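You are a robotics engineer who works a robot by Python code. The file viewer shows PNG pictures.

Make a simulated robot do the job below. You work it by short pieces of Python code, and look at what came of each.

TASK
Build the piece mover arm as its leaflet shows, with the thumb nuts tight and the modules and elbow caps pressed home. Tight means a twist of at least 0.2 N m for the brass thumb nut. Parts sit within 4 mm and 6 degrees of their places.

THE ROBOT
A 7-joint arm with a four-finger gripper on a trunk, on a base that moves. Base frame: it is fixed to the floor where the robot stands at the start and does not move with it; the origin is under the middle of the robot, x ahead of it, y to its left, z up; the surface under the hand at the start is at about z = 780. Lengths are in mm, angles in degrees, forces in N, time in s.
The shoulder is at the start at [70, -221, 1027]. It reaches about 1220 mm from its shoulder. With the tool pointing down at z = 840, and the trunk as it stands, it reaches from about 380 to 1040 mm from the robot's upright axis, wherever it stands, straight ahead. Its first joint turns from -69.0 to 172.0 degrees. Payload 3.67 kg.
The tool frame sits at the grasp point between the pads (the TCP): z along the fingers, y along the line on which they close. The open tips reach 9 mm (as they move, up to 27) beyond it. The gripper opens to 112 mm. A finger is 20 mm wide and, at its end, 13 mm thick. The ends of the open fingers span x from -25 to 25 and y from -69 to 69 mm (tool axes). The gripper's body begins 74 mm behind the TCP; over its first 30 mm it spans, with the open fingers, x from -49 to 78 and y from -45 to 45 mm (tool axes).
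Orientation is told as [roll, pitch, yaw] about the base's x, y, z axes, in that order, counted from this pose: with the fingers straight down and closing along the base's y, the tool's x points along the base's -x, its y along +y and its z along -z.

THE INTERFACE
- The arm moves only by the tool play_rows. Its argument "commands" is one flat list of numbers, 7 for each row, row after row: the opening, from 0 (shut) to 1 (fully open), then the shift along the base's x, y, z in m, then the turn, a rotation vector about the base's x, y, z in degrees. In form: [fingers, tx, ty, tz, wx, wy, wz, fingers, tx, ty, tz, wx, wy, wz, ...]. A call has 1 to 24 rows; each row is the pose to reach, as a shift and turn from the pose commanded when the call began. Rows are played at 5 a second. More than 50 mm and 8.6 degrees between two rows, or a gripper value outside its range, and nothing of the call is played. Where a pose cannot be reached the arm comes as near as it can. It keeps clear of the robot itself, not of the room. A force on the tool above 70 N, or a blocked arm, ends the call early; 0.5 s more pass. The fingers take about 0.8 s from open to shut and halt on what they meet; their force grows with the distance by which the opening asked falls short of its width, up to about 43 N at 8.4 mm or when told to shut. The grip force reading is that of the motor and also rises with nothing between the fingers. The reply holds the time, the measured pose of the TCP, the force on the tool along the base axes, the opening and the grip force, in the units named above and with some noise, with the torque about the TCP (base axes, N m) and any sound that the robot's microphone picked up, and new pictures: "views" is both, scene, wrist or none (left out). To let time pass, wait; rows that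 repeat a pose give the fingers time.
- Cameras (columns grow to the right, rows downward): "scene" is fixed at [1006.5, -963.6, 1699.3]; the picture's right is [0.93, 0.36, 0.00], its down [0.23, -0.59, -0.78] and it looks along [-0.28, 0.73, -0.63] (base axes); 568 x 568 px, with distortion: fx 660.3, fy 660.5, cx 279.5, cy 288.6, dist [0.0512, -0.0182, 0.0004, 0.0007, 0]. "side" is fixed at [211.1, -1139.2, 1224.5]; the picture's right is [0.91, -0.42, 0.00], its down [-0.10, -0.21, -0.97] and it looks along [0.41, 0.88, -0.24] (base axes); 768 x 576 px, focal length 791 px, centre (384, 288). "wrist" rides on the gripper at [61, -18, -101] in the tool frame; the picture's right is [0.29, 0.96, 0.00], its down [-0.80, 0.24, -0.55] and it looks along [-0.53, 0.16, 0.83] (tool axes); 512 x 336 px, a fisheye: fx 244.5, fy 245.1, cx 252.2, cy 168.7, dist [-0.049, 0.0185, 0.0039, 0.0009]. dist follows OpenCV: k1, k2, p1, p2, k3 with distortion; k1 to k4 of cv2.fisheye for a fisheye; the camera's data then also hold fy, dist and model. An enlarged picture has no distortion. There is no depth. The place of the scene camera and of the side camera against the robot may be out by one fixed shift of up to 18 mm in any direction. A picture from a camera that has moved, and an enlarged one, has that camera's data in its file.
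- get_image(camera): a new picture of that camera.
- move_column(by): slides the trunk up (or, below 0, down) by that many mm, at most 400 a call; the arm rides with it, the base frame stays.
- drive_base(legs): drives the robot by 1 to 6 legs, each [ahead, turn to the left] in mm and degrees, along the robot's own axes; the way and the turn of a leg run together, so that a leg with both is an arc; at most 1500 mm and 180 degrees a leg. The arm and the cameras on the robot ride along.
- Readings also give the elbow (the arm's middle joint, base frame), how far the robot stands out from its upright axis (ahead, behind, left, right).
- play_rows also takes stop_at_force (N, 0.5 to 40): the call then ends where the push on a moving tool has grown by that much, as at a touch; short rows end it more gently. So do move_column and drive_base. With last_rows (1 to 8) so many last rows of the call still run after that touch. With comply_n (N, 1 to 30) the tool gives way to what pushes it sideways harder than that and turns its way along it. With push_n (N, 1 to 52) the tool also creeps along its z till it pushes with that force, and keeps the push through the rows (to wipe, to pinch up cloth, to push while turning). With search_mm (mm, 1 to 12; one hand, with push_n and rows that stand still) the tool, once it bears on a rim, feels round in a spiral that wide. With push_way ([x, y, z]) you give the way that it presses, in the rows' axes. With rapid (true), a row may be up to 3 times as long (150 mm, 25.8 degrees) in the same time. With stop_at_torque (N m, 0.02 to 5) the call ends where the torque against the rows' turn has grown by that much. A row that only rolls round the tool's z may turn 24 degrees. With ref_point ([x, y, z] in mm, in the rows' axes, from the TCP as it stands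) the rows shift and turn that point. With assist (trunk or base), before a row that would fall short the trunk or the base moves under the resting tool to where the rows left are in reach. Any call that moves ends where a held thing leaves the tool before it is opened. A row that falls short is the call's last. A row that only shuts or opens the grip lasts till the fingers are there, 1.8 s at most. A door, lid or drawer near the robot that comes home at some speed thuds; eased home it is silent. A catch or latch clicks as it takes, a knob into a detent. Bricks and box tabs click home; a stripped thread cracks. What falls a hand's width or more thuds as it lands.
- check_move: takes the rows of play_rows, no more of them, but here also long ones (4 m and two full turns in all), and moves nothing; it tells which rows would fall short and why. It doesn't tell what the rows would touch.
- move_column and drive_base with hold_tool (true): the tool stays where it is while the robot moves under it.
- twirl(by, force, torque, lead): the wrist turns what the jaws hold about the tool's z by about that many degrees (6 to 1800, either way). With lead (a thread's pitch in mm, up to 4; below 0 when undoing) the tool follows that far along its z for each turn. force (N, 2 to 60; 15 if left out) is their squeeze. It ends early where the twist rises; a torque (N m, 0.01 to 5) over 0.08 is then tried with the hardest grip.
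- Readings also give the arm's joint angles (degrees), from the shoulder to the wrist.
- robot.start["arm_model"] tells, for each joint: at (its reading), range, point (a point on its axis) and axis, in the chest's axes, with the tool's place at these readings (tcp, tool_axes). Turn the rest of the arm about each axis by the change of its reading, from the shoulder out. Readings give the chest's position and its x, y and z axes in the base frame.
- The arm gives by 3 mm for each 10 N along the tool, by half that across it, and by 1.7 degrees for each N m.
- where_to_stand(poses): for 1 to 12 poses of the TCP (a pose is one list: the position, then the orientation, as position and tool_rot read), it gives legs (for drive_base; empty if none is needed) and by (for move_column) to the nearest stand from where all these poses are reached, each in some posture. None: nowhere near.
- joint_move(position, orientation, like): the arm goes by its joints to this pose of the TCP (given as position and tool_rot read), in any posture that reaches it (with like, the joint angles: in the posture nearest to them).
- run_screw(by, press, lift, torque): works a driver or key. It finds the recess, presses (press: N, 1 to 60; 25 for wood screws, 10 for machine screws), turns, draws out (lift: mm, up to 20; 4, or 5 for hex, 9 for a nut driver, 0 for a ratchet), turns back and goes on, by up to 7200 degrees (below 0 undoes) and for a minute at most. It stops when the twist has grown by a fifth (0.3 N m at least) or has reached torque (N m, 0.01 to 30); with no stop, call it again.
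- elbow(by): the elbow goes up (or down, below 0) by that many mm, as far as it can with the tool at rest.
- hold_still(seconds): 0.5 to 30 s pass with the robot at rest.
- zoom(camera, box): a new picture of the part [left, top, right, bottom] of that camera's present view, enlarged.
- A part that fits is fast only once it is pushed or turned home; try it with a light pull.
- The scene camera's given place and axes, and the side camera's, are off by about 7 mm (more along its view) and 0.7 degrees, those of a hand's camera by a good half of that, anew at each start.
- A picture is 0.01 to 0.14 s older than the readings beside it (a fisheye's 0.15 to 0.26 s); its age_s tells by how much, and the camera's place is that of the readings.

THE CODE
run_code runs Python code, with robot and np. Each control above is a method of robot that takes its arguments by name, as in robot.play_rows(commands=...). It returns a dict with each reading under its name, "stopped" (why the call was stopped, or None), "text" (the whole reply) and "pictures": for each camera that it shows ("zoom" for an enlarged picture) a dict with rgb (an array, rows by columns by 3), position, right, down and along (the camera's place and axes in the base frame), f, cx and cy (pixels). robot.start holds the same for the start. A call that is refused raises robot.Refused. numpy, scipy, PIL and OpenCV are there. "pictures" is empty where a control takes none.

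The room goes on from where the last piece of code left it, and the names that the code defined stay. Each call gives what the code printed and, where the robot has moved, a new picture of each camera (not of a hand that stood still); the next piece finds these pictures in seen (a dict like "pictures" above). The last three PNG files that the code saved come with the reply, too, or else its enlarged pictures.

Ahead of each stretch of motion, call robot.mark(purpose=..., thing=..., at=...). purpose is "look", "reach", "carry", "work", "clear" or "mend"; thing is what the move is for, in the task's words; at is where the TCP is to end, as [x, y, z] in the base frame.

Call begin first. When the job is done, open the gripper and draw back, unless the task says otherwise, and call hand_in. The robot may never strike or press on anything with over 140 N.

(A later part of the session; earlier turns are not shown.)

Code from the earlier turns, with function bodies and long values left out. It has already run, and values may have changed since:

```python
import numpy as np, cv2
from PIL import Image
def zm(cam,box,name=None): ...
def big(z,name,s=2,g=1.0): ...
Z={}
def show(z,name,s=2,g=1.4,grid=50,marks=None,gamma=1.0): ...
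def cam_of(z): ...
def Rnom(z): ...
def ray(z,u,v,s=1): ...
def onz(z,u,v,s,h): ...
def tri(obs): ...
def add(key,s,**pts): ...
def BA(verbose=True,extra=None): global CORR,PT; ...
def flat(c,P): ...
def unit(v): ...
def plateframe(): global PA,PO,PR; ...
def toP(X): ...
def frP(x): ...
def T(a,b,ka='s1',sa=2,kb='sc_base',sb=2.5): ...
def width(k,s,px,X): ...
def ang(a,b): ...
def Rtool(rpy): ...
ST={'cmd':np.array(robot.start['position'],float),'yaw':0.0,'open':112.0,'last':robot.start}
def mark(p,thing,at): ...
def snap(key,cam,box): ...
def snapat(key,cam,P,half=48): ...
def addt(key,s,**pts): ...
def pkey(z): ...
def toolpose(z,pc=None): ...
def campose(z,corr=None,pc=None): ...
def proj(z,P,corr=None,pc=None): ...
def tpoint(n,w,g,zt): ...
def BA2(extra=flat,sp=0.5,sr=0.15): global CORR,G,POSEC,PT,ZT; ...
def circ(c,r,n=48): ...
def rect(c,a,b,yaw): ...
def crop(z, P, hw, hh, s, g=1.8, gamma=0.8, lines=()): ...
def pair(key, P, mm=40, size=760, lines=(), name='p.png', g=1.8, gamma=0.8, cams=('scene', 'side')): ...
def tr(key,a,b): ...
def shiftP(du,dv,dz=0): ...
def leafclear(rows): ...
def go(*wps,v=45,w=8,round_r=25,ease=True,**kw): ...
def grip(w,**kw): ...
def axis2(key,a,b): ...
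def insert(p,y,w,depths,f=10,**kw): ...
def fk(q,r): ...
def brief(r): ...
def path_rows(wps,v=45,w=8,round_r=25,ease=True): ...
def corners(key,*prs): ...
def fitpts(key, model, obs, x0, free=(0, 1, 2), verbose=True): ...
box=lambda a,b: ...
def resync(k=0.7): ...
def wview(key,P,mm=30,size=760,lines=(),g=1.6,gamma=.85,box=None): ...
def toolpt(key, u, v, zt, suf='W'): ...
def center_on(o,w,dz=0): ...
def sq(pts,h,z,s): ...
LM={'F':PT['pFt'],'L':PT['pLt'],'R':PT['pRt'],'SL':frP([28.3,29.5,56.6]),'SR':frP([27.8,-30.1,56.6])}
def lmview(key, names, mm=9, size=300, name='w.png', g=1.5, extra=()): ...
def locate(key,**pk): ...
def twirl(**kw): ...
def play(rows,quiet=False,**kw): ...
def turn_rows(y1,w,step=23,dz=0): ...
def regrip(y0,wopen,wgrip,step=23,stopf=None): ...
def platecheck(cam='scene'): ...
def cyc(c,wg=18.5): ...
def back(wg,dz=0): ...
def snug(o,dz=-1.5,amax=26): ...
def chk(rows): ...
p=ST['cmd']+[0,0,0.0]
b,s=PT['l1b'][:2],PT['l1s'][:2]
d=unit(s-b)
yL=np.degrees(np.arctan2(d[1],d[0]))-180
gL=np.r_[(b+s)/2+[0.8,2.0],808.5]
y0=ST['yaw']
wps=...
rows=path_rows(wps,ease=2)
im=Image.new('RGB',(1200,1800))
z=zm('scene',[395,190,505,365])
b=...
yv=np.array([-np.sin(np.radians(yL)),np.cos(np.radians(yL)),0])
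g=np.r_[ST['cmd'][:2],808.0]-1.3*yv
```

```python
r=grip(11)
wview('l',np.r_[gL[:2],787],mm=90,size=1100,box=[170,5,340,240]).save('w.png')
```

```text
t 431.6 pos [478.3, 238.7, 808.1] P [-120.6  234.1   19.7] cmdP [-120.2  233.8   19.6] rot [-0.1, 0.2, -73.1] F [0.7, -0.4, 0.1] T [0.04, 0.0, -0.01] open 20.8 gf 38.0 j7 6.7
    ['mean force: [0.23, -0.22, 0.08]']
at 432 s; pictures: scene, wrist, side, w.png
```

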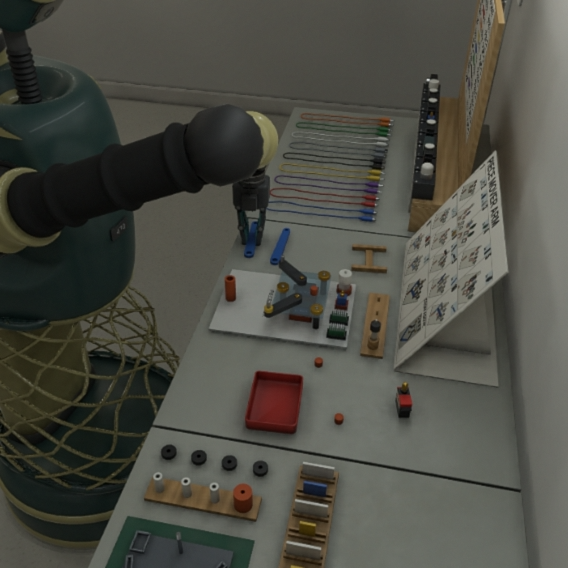

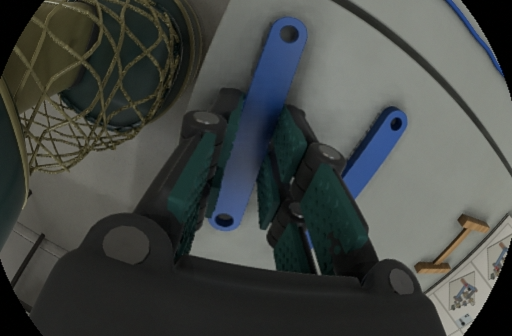

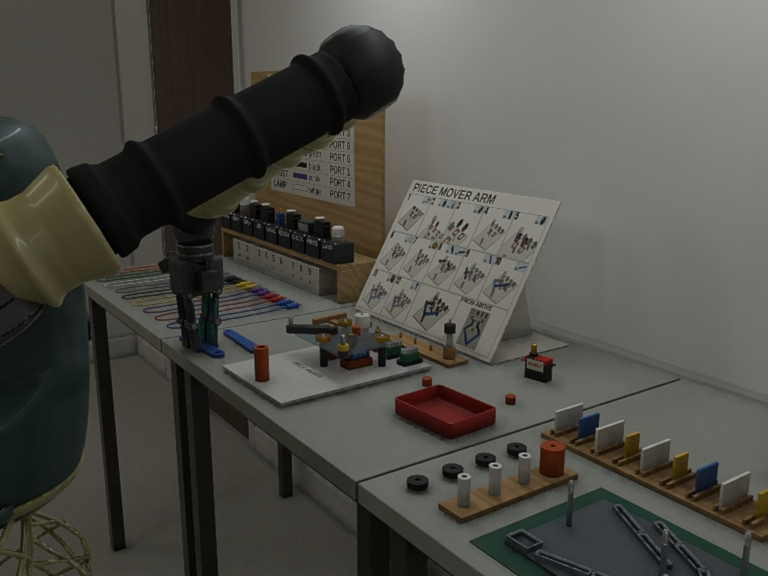

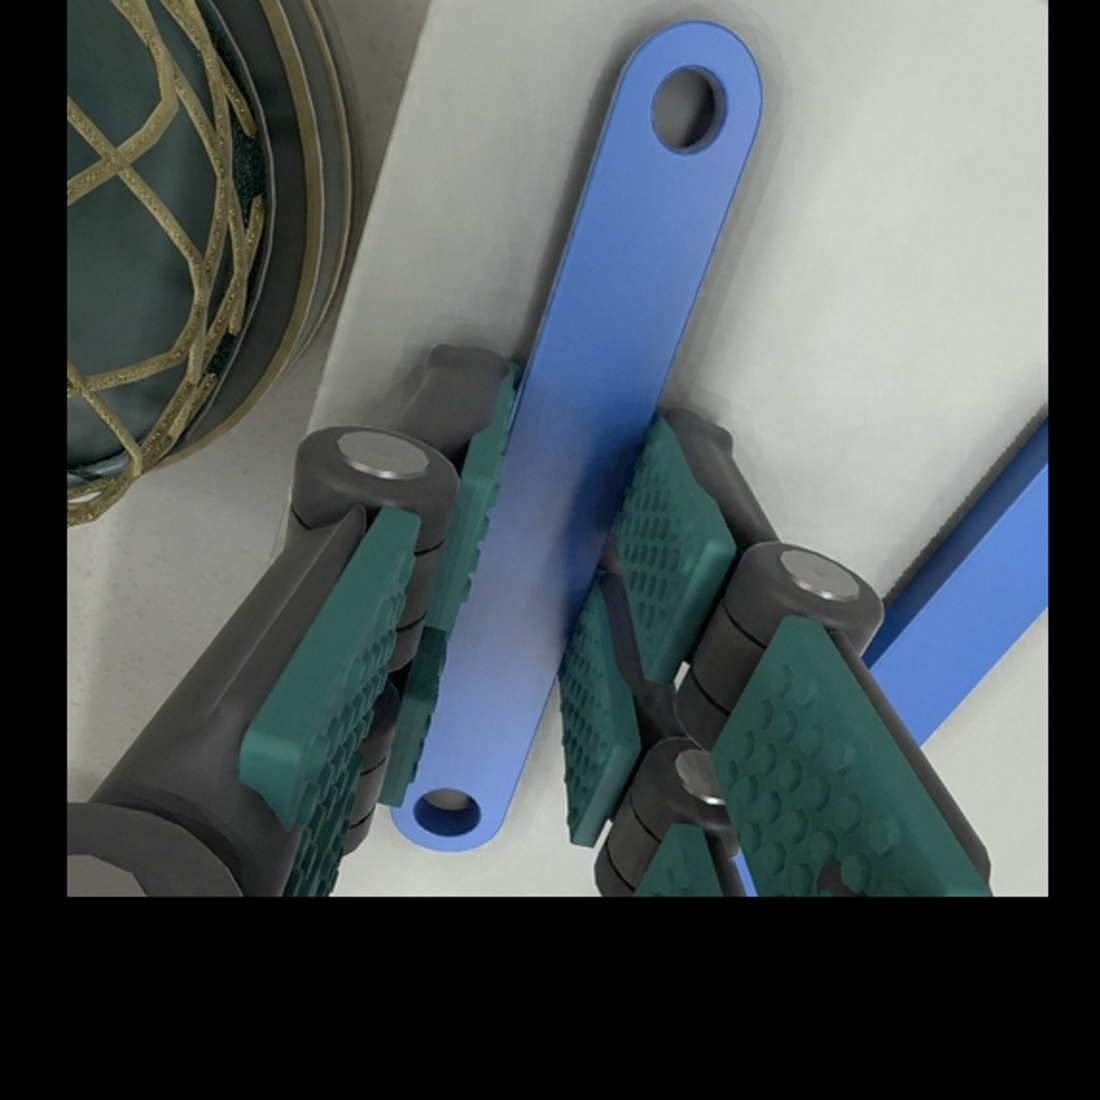

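```python
for zt in (19,20,21):
    a=toolpt('l',447,812,zt); b=toolpt('l',689,109,zt); print(a.round(1),b.round(1),np.linalg.norm((a-b)[:2]).round(1),np.degrees(np.arctan2(*(b-a)[1::-1])).round(1))
hb=toolpt('l',447,812,20.5); hs=toolpt('l',689,109,20.5)
al=np.degrees(np.arctan2(*(hs-hb)[1::-1]))
d=(LM['pl']-LM['tb'])[:2]; yT=np.degrees(np.arctan2(d[1],d[0]))-180+al-0.4
tgt=LM['pl']+PR@np.array([0.8,1.5,0])-Rtool([0,0,yT+0.4])@np.r_[hs[:2],0]; tgt[2]=PO[2]+100
print(yT,toP(tgt))
p=ST['cmd'].copy(); y0=ST['yaw']
mark('carry','first blue link onto the left crank pin and the tube',tgt-[0,0,18])
r=go([p[0],p[1],870,y0,11],[p[0]+8,p[1]-20,915,y0-6,11],[tgt[0],tgt[1],920,yT,11],[*tgt,yT,11])
pair('pl',frP((-20.3,79.8,72)),mm=20,size=600,name='a.png')
pair('tb',frP((-117.6,0.4,66)),mm=24,size=600,name='c.png')
im=Image.new('RGB',(1200,1200))
for i,n in enumerate('ac'): im.paste(Image.open(n+'.png'),(0,600*i))
im.save('p.png')
wview('l',LM['pl'],mm=16,size=600,box=[255,0,325,70]).save('w.png')
```

```text
[-61.8  -1.   19. ] [62.8  0.2 19. ] 124.6 0.6
[-62.8  -0.9  20. ] [62.8  0.4 20. ] 125.6 0.6
[-63.8  -0.7  21. ] [62.8  0.5 21. ] 126.7 0.6
-129.2233089914391 [-68.06707821  41.44822439 100.        ]
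t 434.6 pos [567.4, 59.8, 888.0] P [-68.6  41.1  99.6] cmdP [-68.1  41.4 100. ] rot [0.0, -0.2, -128.6] F [-0.6, -0.4, -0.2] T [0.01, -0.02, -0.02] open 20.8 gf 37.9 j7 41.0
at 435 s; pictures: scene, wrist, side, c.png, p.png, w.png
```

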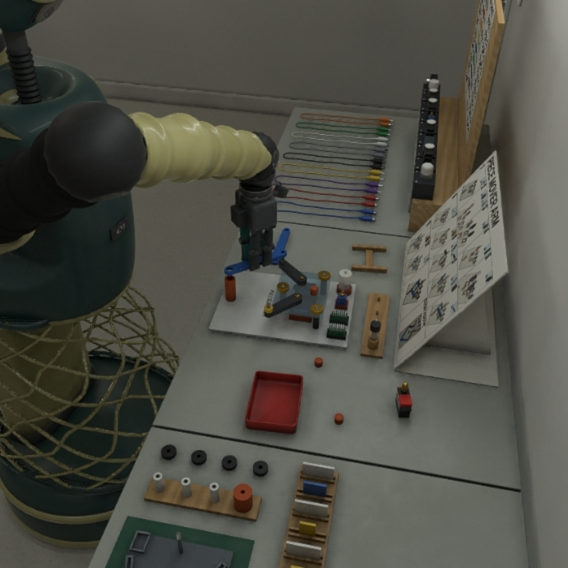

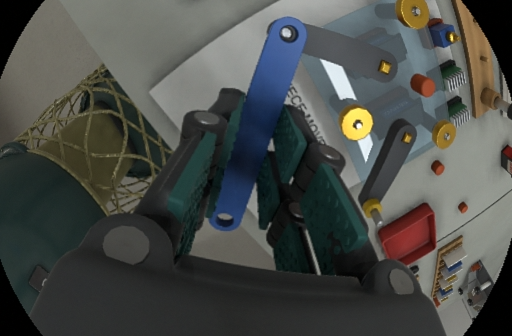

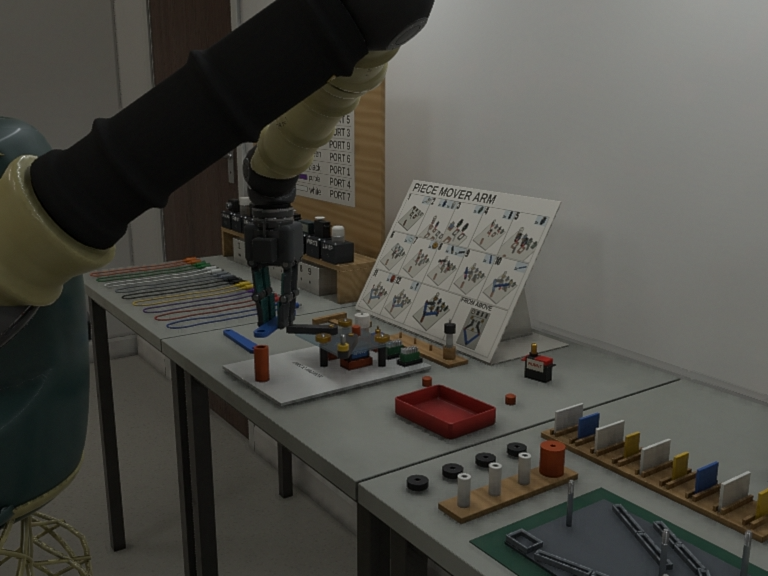

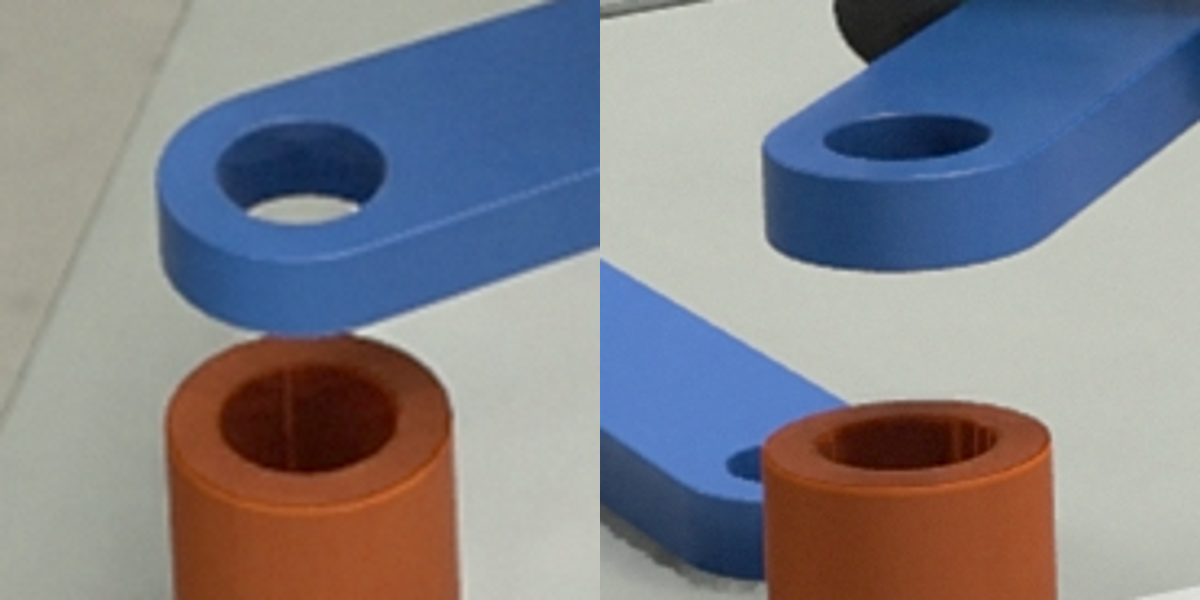

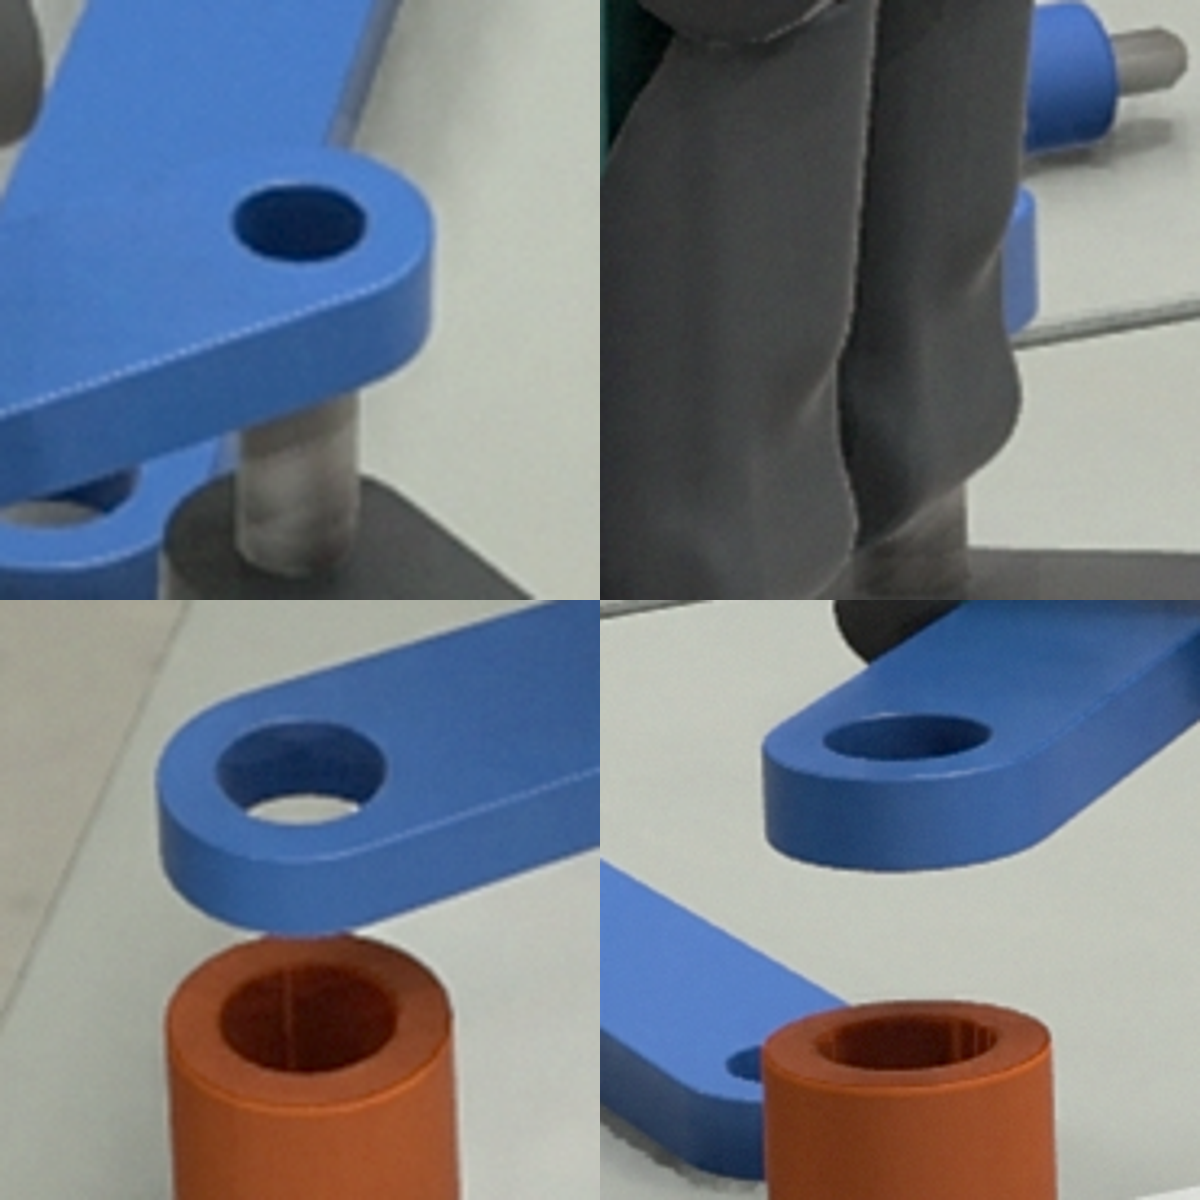

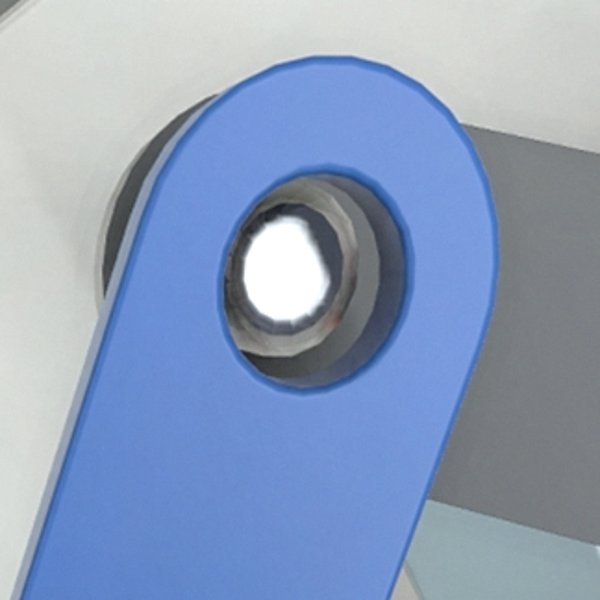

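```python
B,e=tr('tb',(302,172),(908,137)); T,e2=tr('tb',(309,418),(906,442)); print(toP(B).round(2),toP(T).round(2),e,e2)
zt=20.3
a=toolpt('l',316,279,zt); b=toolpt('l',284,269,zt+(toP(B)[2]-68.76)); print(a.round(2),b.round(2))
dd=Rtool(ST['last']['tool_rot'])@(b-a); print('pin-hole',(dd@PR).round(2))
print(toP(onz(Z['plL'],300,222,1,B[2])).round(2), toP(LM['pl']).round(2))
```

```text
[-116.84   -0.49   79.64] [-117.55    0.5    54.14] 0.08 0.12
[62.86  0.33 20.3 ] [63.02  0.14 31.18]
pin-hole [ -0.03   0.22 -10.88]
[-20.19  78.12  79.64] [-20.29  79.81  68.76]
at 435 s; pictures: none, as the robot has not moved
```

```python
p=shiftP(-0.35,0.6,0); y=ST['yaw']-0.6
r=insert(p,y,11,[1.5,4,8,12,14.5],f=4)
pair('tb',frP((-117.6,0.4,58)),mm=22,size=700)
```

```text
t 436.0 pos [567.1, 61.6, 874.8] P [-68.5  42.9  86.4] cmdP [-68.4  42.   85.5] rot [0.0, 0.0, -129.2] F [-0.4, 0.1, -0.6] T [0.02, 0.0, -0.01] open 20.8 gf 37.7 j7 42.4
at 436 s; pictures: scene, wrist, side, p.png
```

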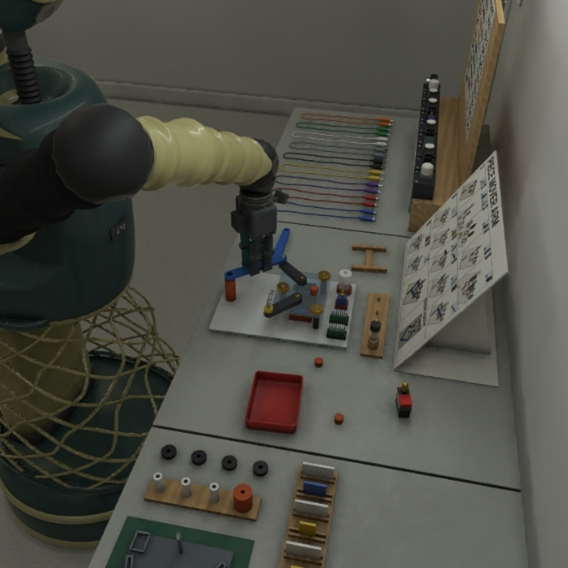

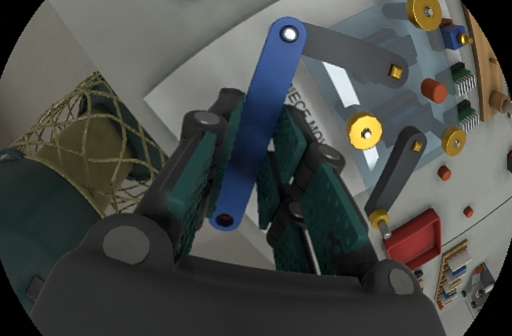

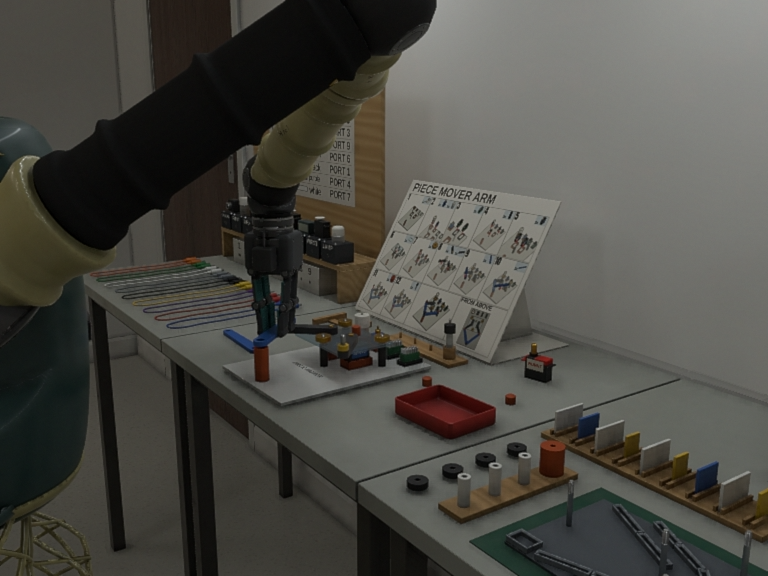

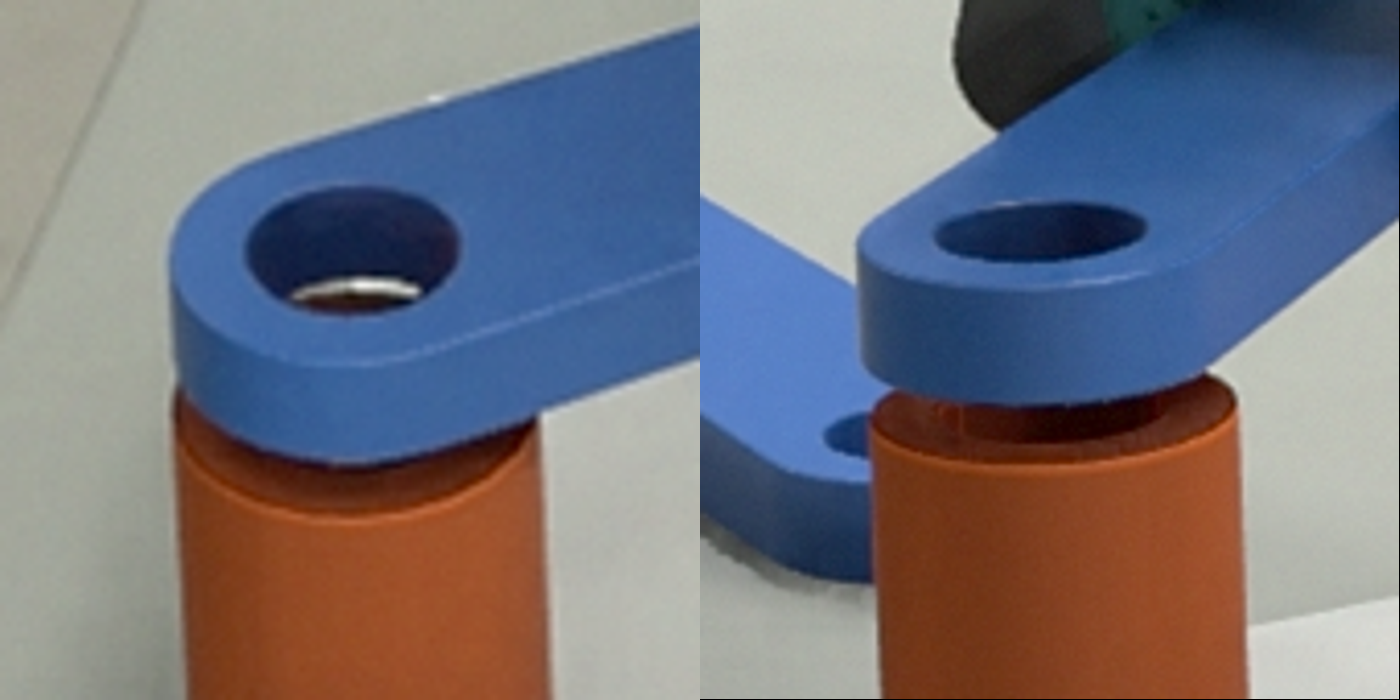

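```python
B,e=tr('tb',(354,251),(1041,232)); print(toP(B).round(2),e,(toP(B)-toP(LM['tb'])).round(2))
```

```text
[-117.45    1.41   65.34] 0.2 [ 0.11  0.99 11.19]
at 436 s; pictures: none, as the robot has not moved
```

```python
p=shiftP(-0.05,-0.7,0); y=ST['yaw']+0.1
r=insert(p,y,11,[1.5,3,4.5,5.5],f=3)
pair('tb',frP((-117.6,0.4,58)),mm=22,size=700,name='a.png')
pair('pl',frP((-20.3,79.8,60)),mm=22,size=700,name='c.png')
im=Image.new('RGB',(1400,1400))
for i,n in enumerate('ac'): im.paste(Image.open(n+'.png'),(0,700*i))
im.save('p.png')
```

```text
t 437.4 pos [567.9, 60.1, 870.3] P [-68.   41.3  81.9] cmdP [-68.5  41.3  81.9] rot [0.0, -0.1, -129.2] F [0.1, -0.3, 0.6] T [-0.04, 0.02, -0.06] open 20.8 gf 36.7 j7 42.4
    ["stopped in row 4: the force on the tool changed by as much as was asked; the commanded pose now lies on the row's line, as far along as the tool got"]
at 437 s; pictures: scene, wrist, side, a.png, c.png, p.png
```

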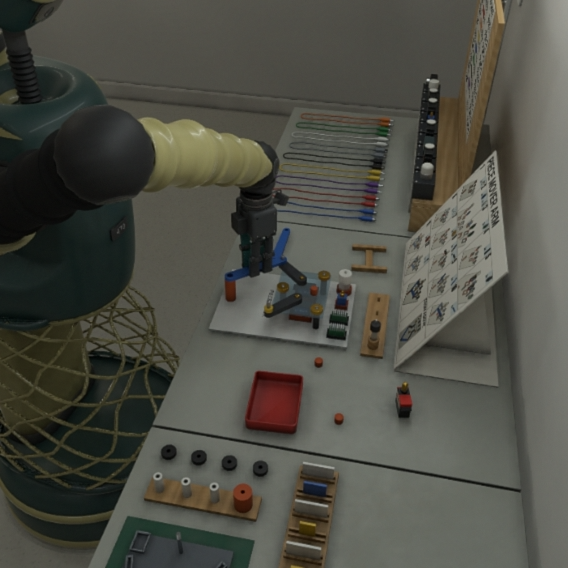

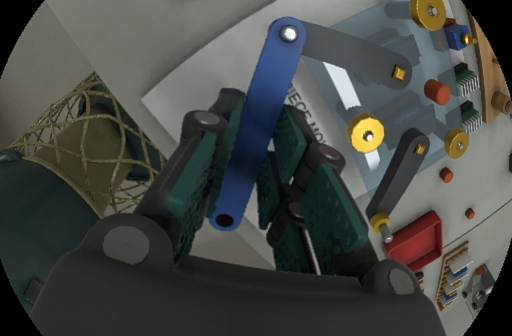

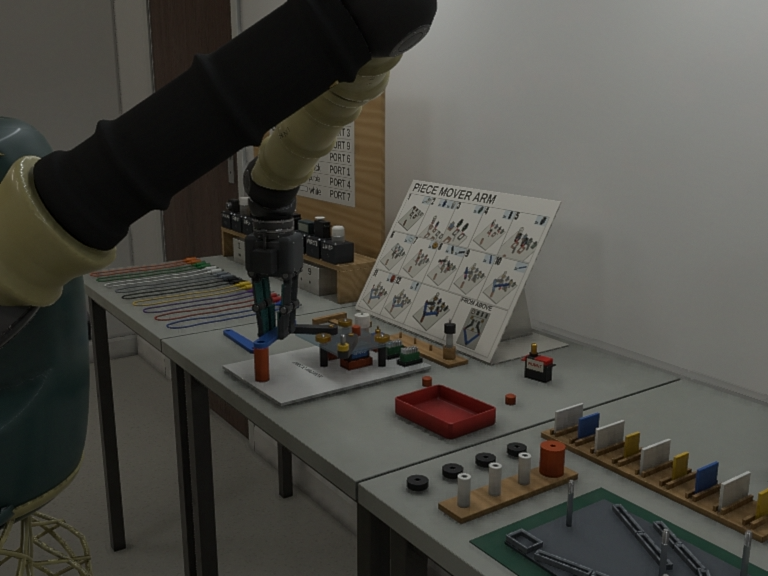

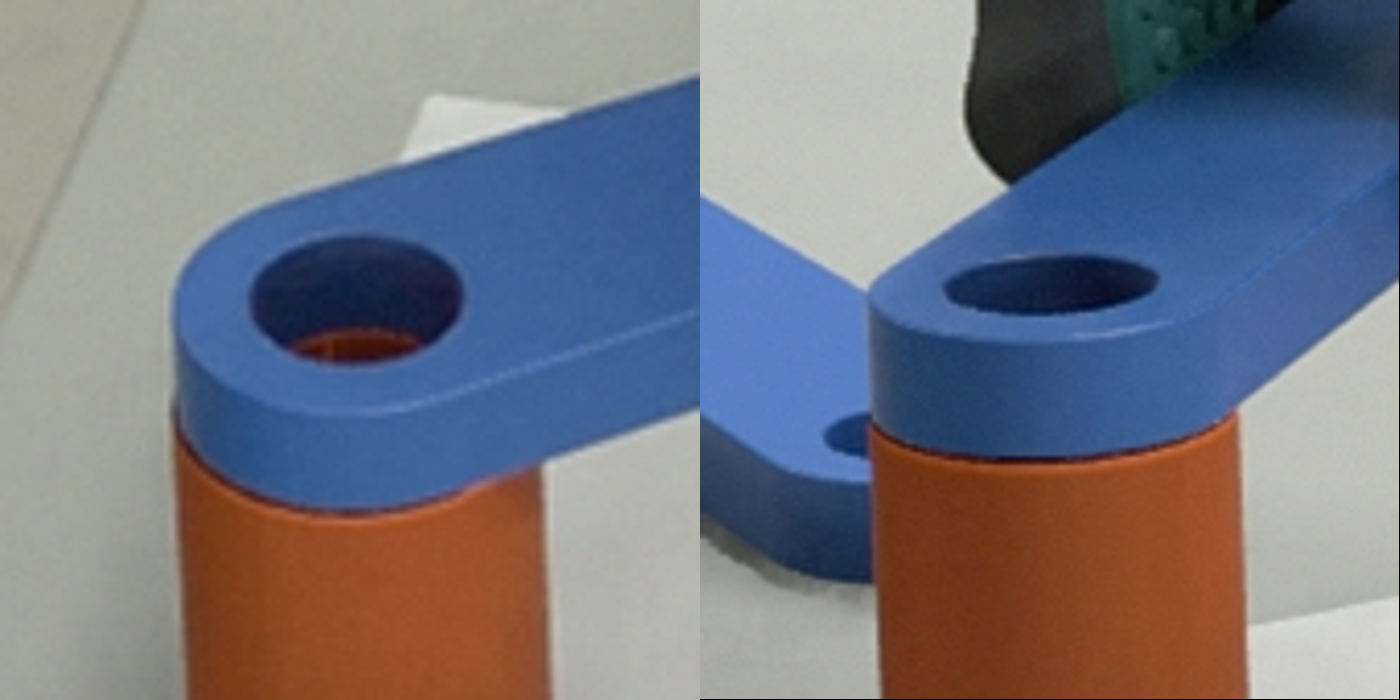

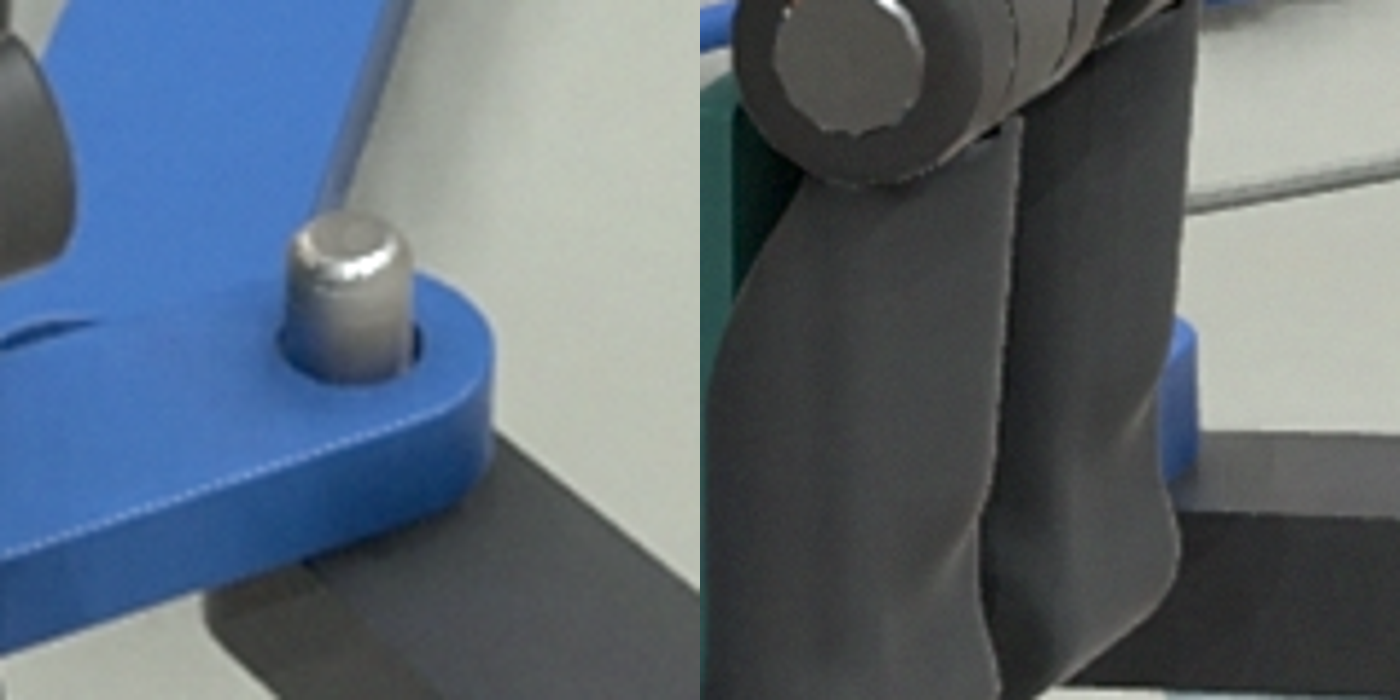

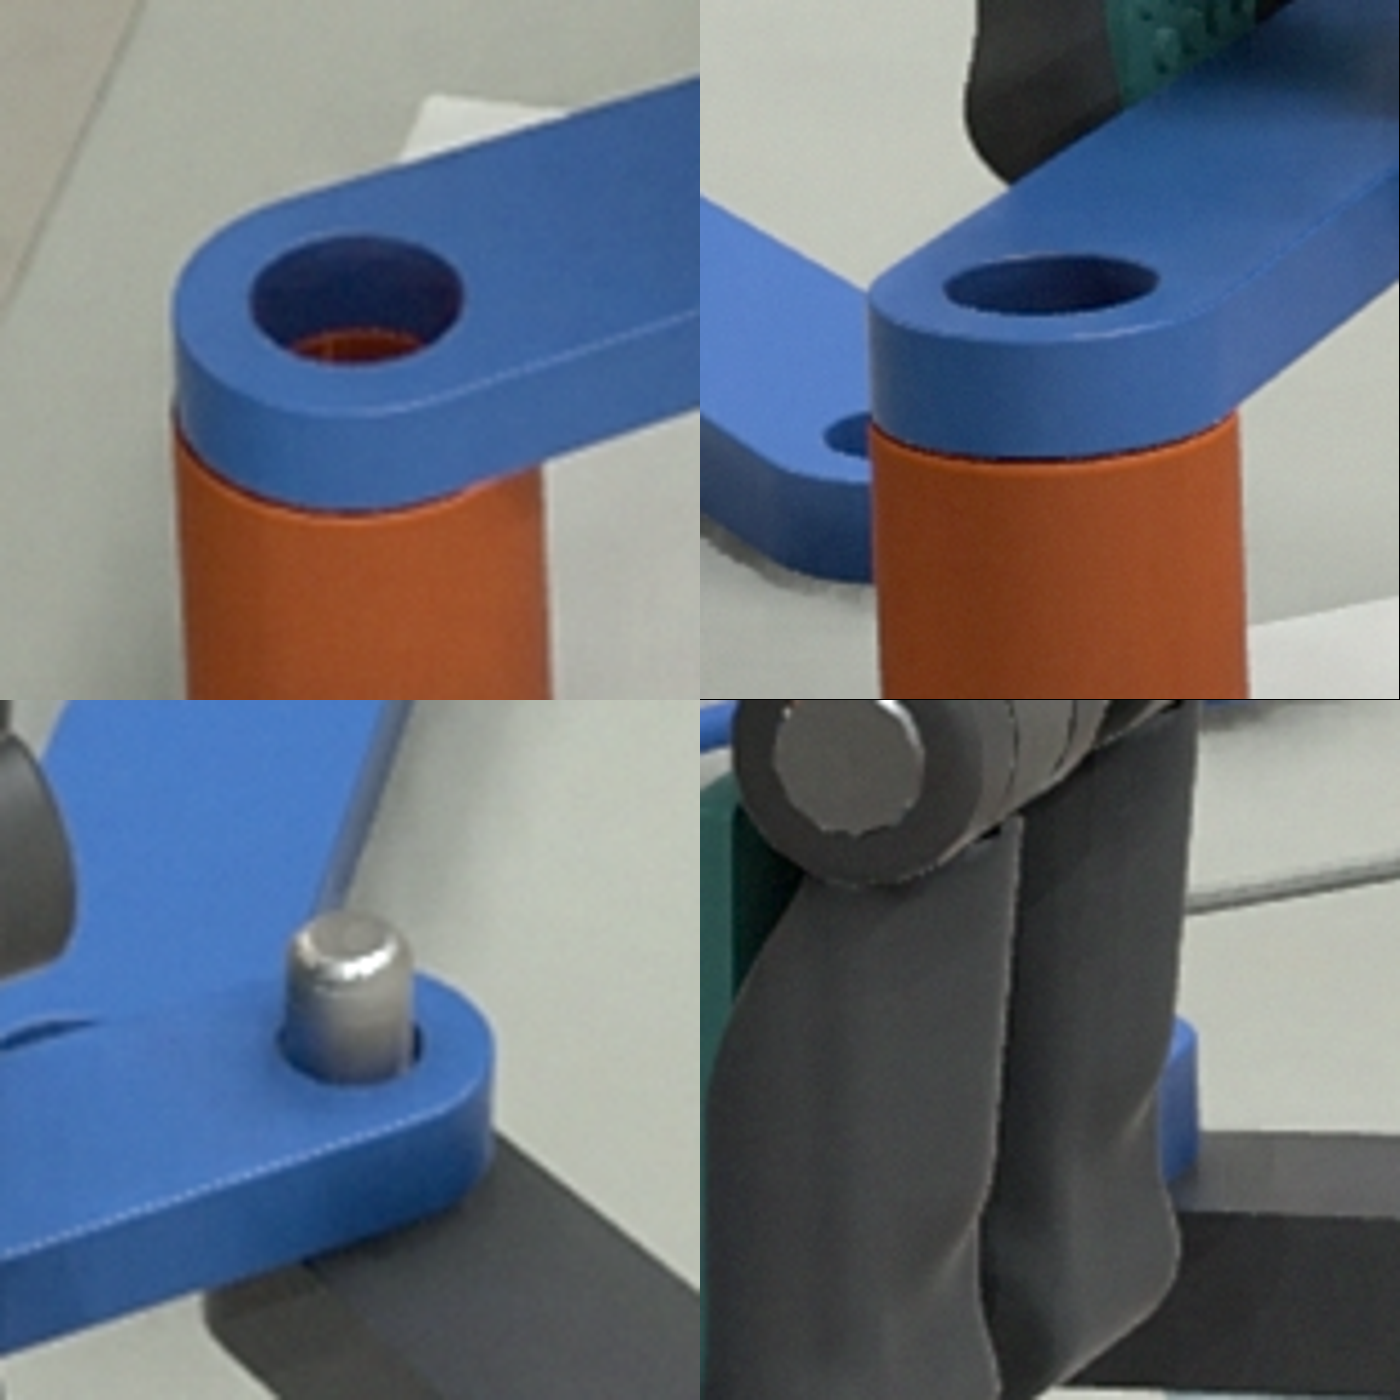

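```python
def stack(names,out='p.png'):
    ims=[Image.open(n+'.png') for n in names]; im=Image.new('RGB',(max(i.size[0] for i in ims),sum(i.size[1] for i in ims))); y=0
    for i in ims: im.paste(i,(0,y)); y+=i.size[1]
    import os
    for n in names: os.remove(n+'.png')
    im.save(out)
B,e=tr('tb',(357,301),(1052,285)); print((toP(B)-toP(LM['tb'])).round(2))
p=ST['cmd'].copy()
mark('clear','first blue link',[p[0],p[1],900])
play([[*p,ST['yaw'],32]])
b,s=PT['l2b'][:2],PT['l2s'][:2]; d=unit(s-b); yL=np.degrees(np.arctan2(d[1],d[0]))-180
gL=np.r_[(b+s)/2+[-0.3,1.8],808.0]; print(gL,yL)
y0=ST['yaw']
mark('reach','second blue link',gL+[0,0,37])
r=go([p[0],p[1],900,y0,32],[p[0],p[1]+15,918,y0+4,34],[gL[0],gL[1]-10,910,yL-4,42],[gL[0],gL[1],880,yL,42],[gL[0],gL[1],845,yL,42])
wview('l',np.r_[gL[:2],787],mm=85,size=1000,box=[170,10,340,200]).save('w.png')
pair('tb',frP((-117.6,0.4,58)),mm=22,size=600,name='a.png')
pair('pl',frP((-20.3,79.8,60)),mm=22,size=600,name='c.png')
stack('ac')
```

```text
[0.35 0.24 7.88]
t 437.9 pos [568.1, 59.8, 870.1] P [-67.9  41.   81.7] cmdP [-68.5  41.3  81.9] rot [-0.1, -0.2, -129.2] F [-0.6, 1.0, 0.1] T [0.0, 0.02, -0.02] open 32.0 gf 0.0 j7 42.4
    ['mean force: [-0.16, -0.1, 0.65]']
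[552.47990519 237.81576043 808.        ] -81.29925845049054
t 440.4 pos [551.7, 238.2, 843.6] P [-48.8 219.1  55.2] cmdP [-48.1 218.6  56.6] rot [-0.1, -0.1, -81.2] F [0.6, 0.2, -1.1] T [-0.01, -0.03, -0.01] open 41.0 gf 0.0 j7 4.0
at 440 s; pictures: scene, wrist, side, w.png, p.png
```

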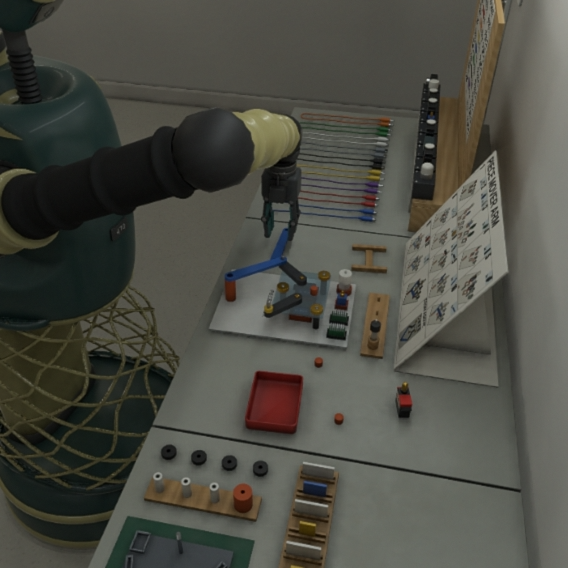

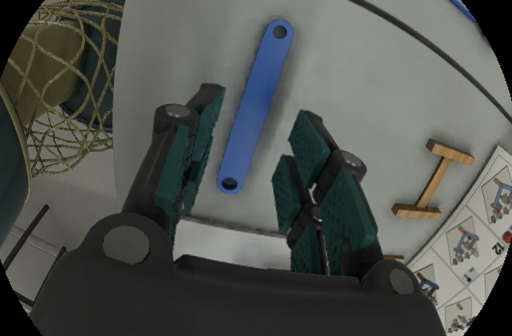

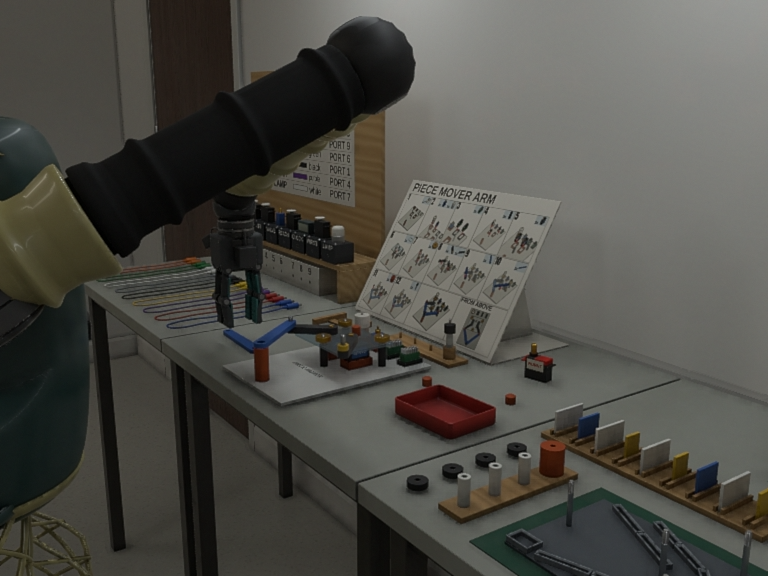

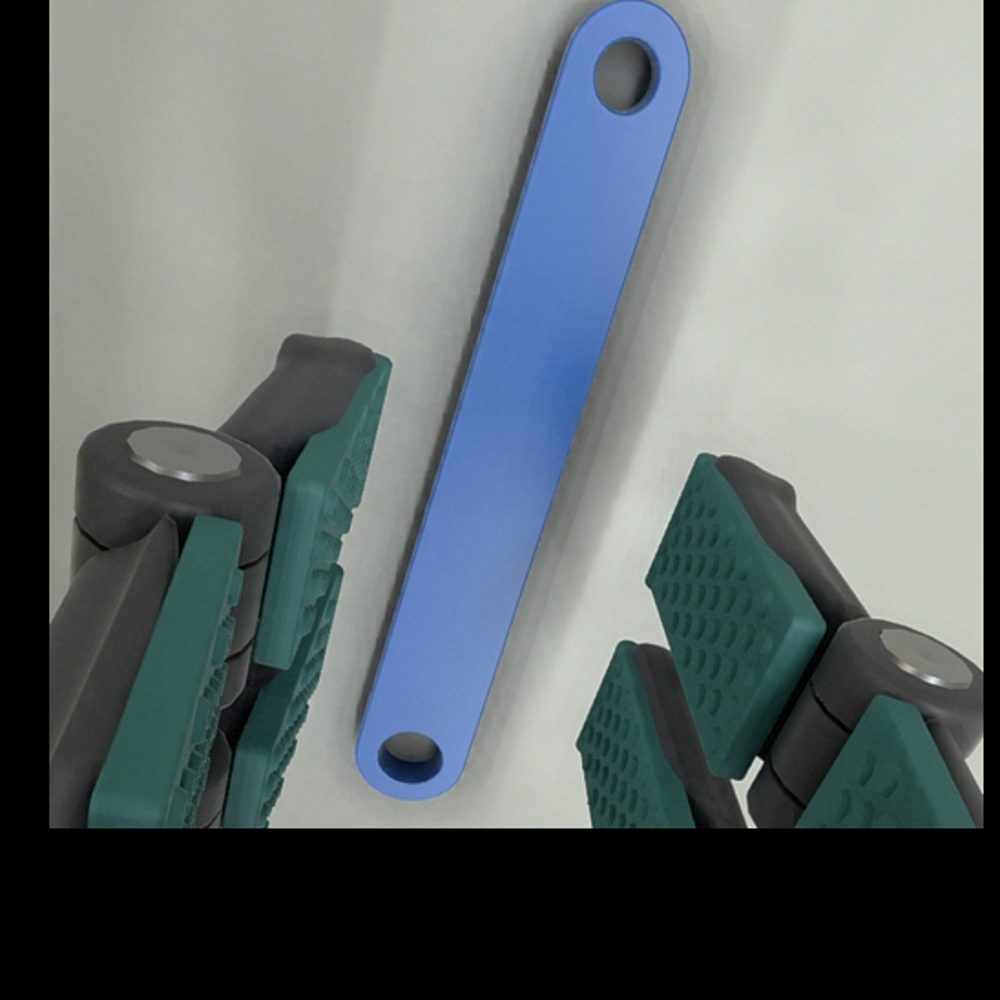

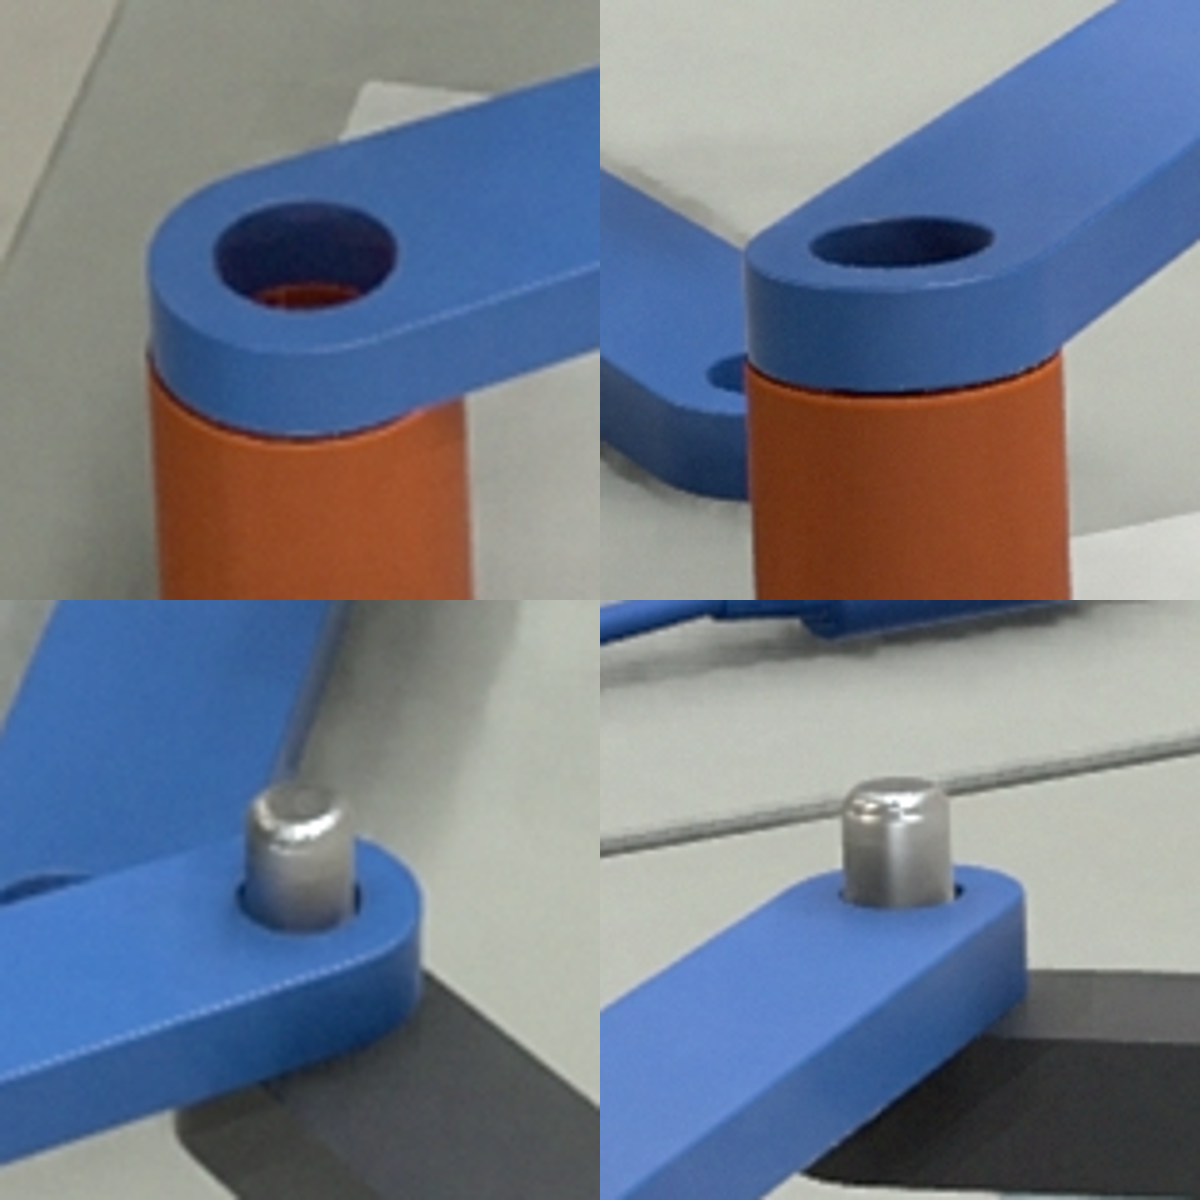

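```python
a=toolpt('l',410,757,56.3); b=toolpt('l',627,76,56.3); print(a.round(1),b.round(1),np.linalg.norm((a-b)[:2]).round(1),np.degrees(np.arctan2(*(b-a)[1::-1])).round(1))
off=(a+b)[1]/2
yv=np.array([-np.sin(np.radians(yL)),np.cos(np.radians(yL)),0])
g=np.r_[ST['cmd'][:2],808.0]+off*yv*0.8
mark('reach','second blue link',g)
r=go([g[0],g[1],828,yL-.2,37],[*g,yL-.2,34],v=30)
assert abs(r['contact_force'][2])<4 and abs(r['position'][2]-808)<1.6
r=grip(11)
wview('l',np.r_[gL[:2],787],mm=90,size=1100,box=[170,5,340,240]).save('w.png')
```

```text
[-57.8  -0.9  56.3] [62.7 -0.2 56.3] 120.5 0.4
t 441.7 pos [551.4, 237.2, 807.8] P [-49.3 218.2  19.4] cmdP [-48.5 218.6  19.6] rot [-0.1, 0.0, -81.1] F [-0.2, -0.4, -0.4] T [-0.01, 0.0, -0.02] open 33.8 gf 0.1 j7 5.3
t 442.3 pos [551.5, 237.2, 807.8] P [-49.2 218.2  19.4] cmdP [-48.5 218.6  19.6] rot [-0.1, 0.0, -81.2] F [0.3, 0.8, 0.2] T [-0.01, -0.01, -0.01] open 21.2 gf 38.8 j7 5.3
    ['mean force: [0.19, 0.12, 0.11]']
at 442 s; pictures: scene, wrist, side, w.png
```

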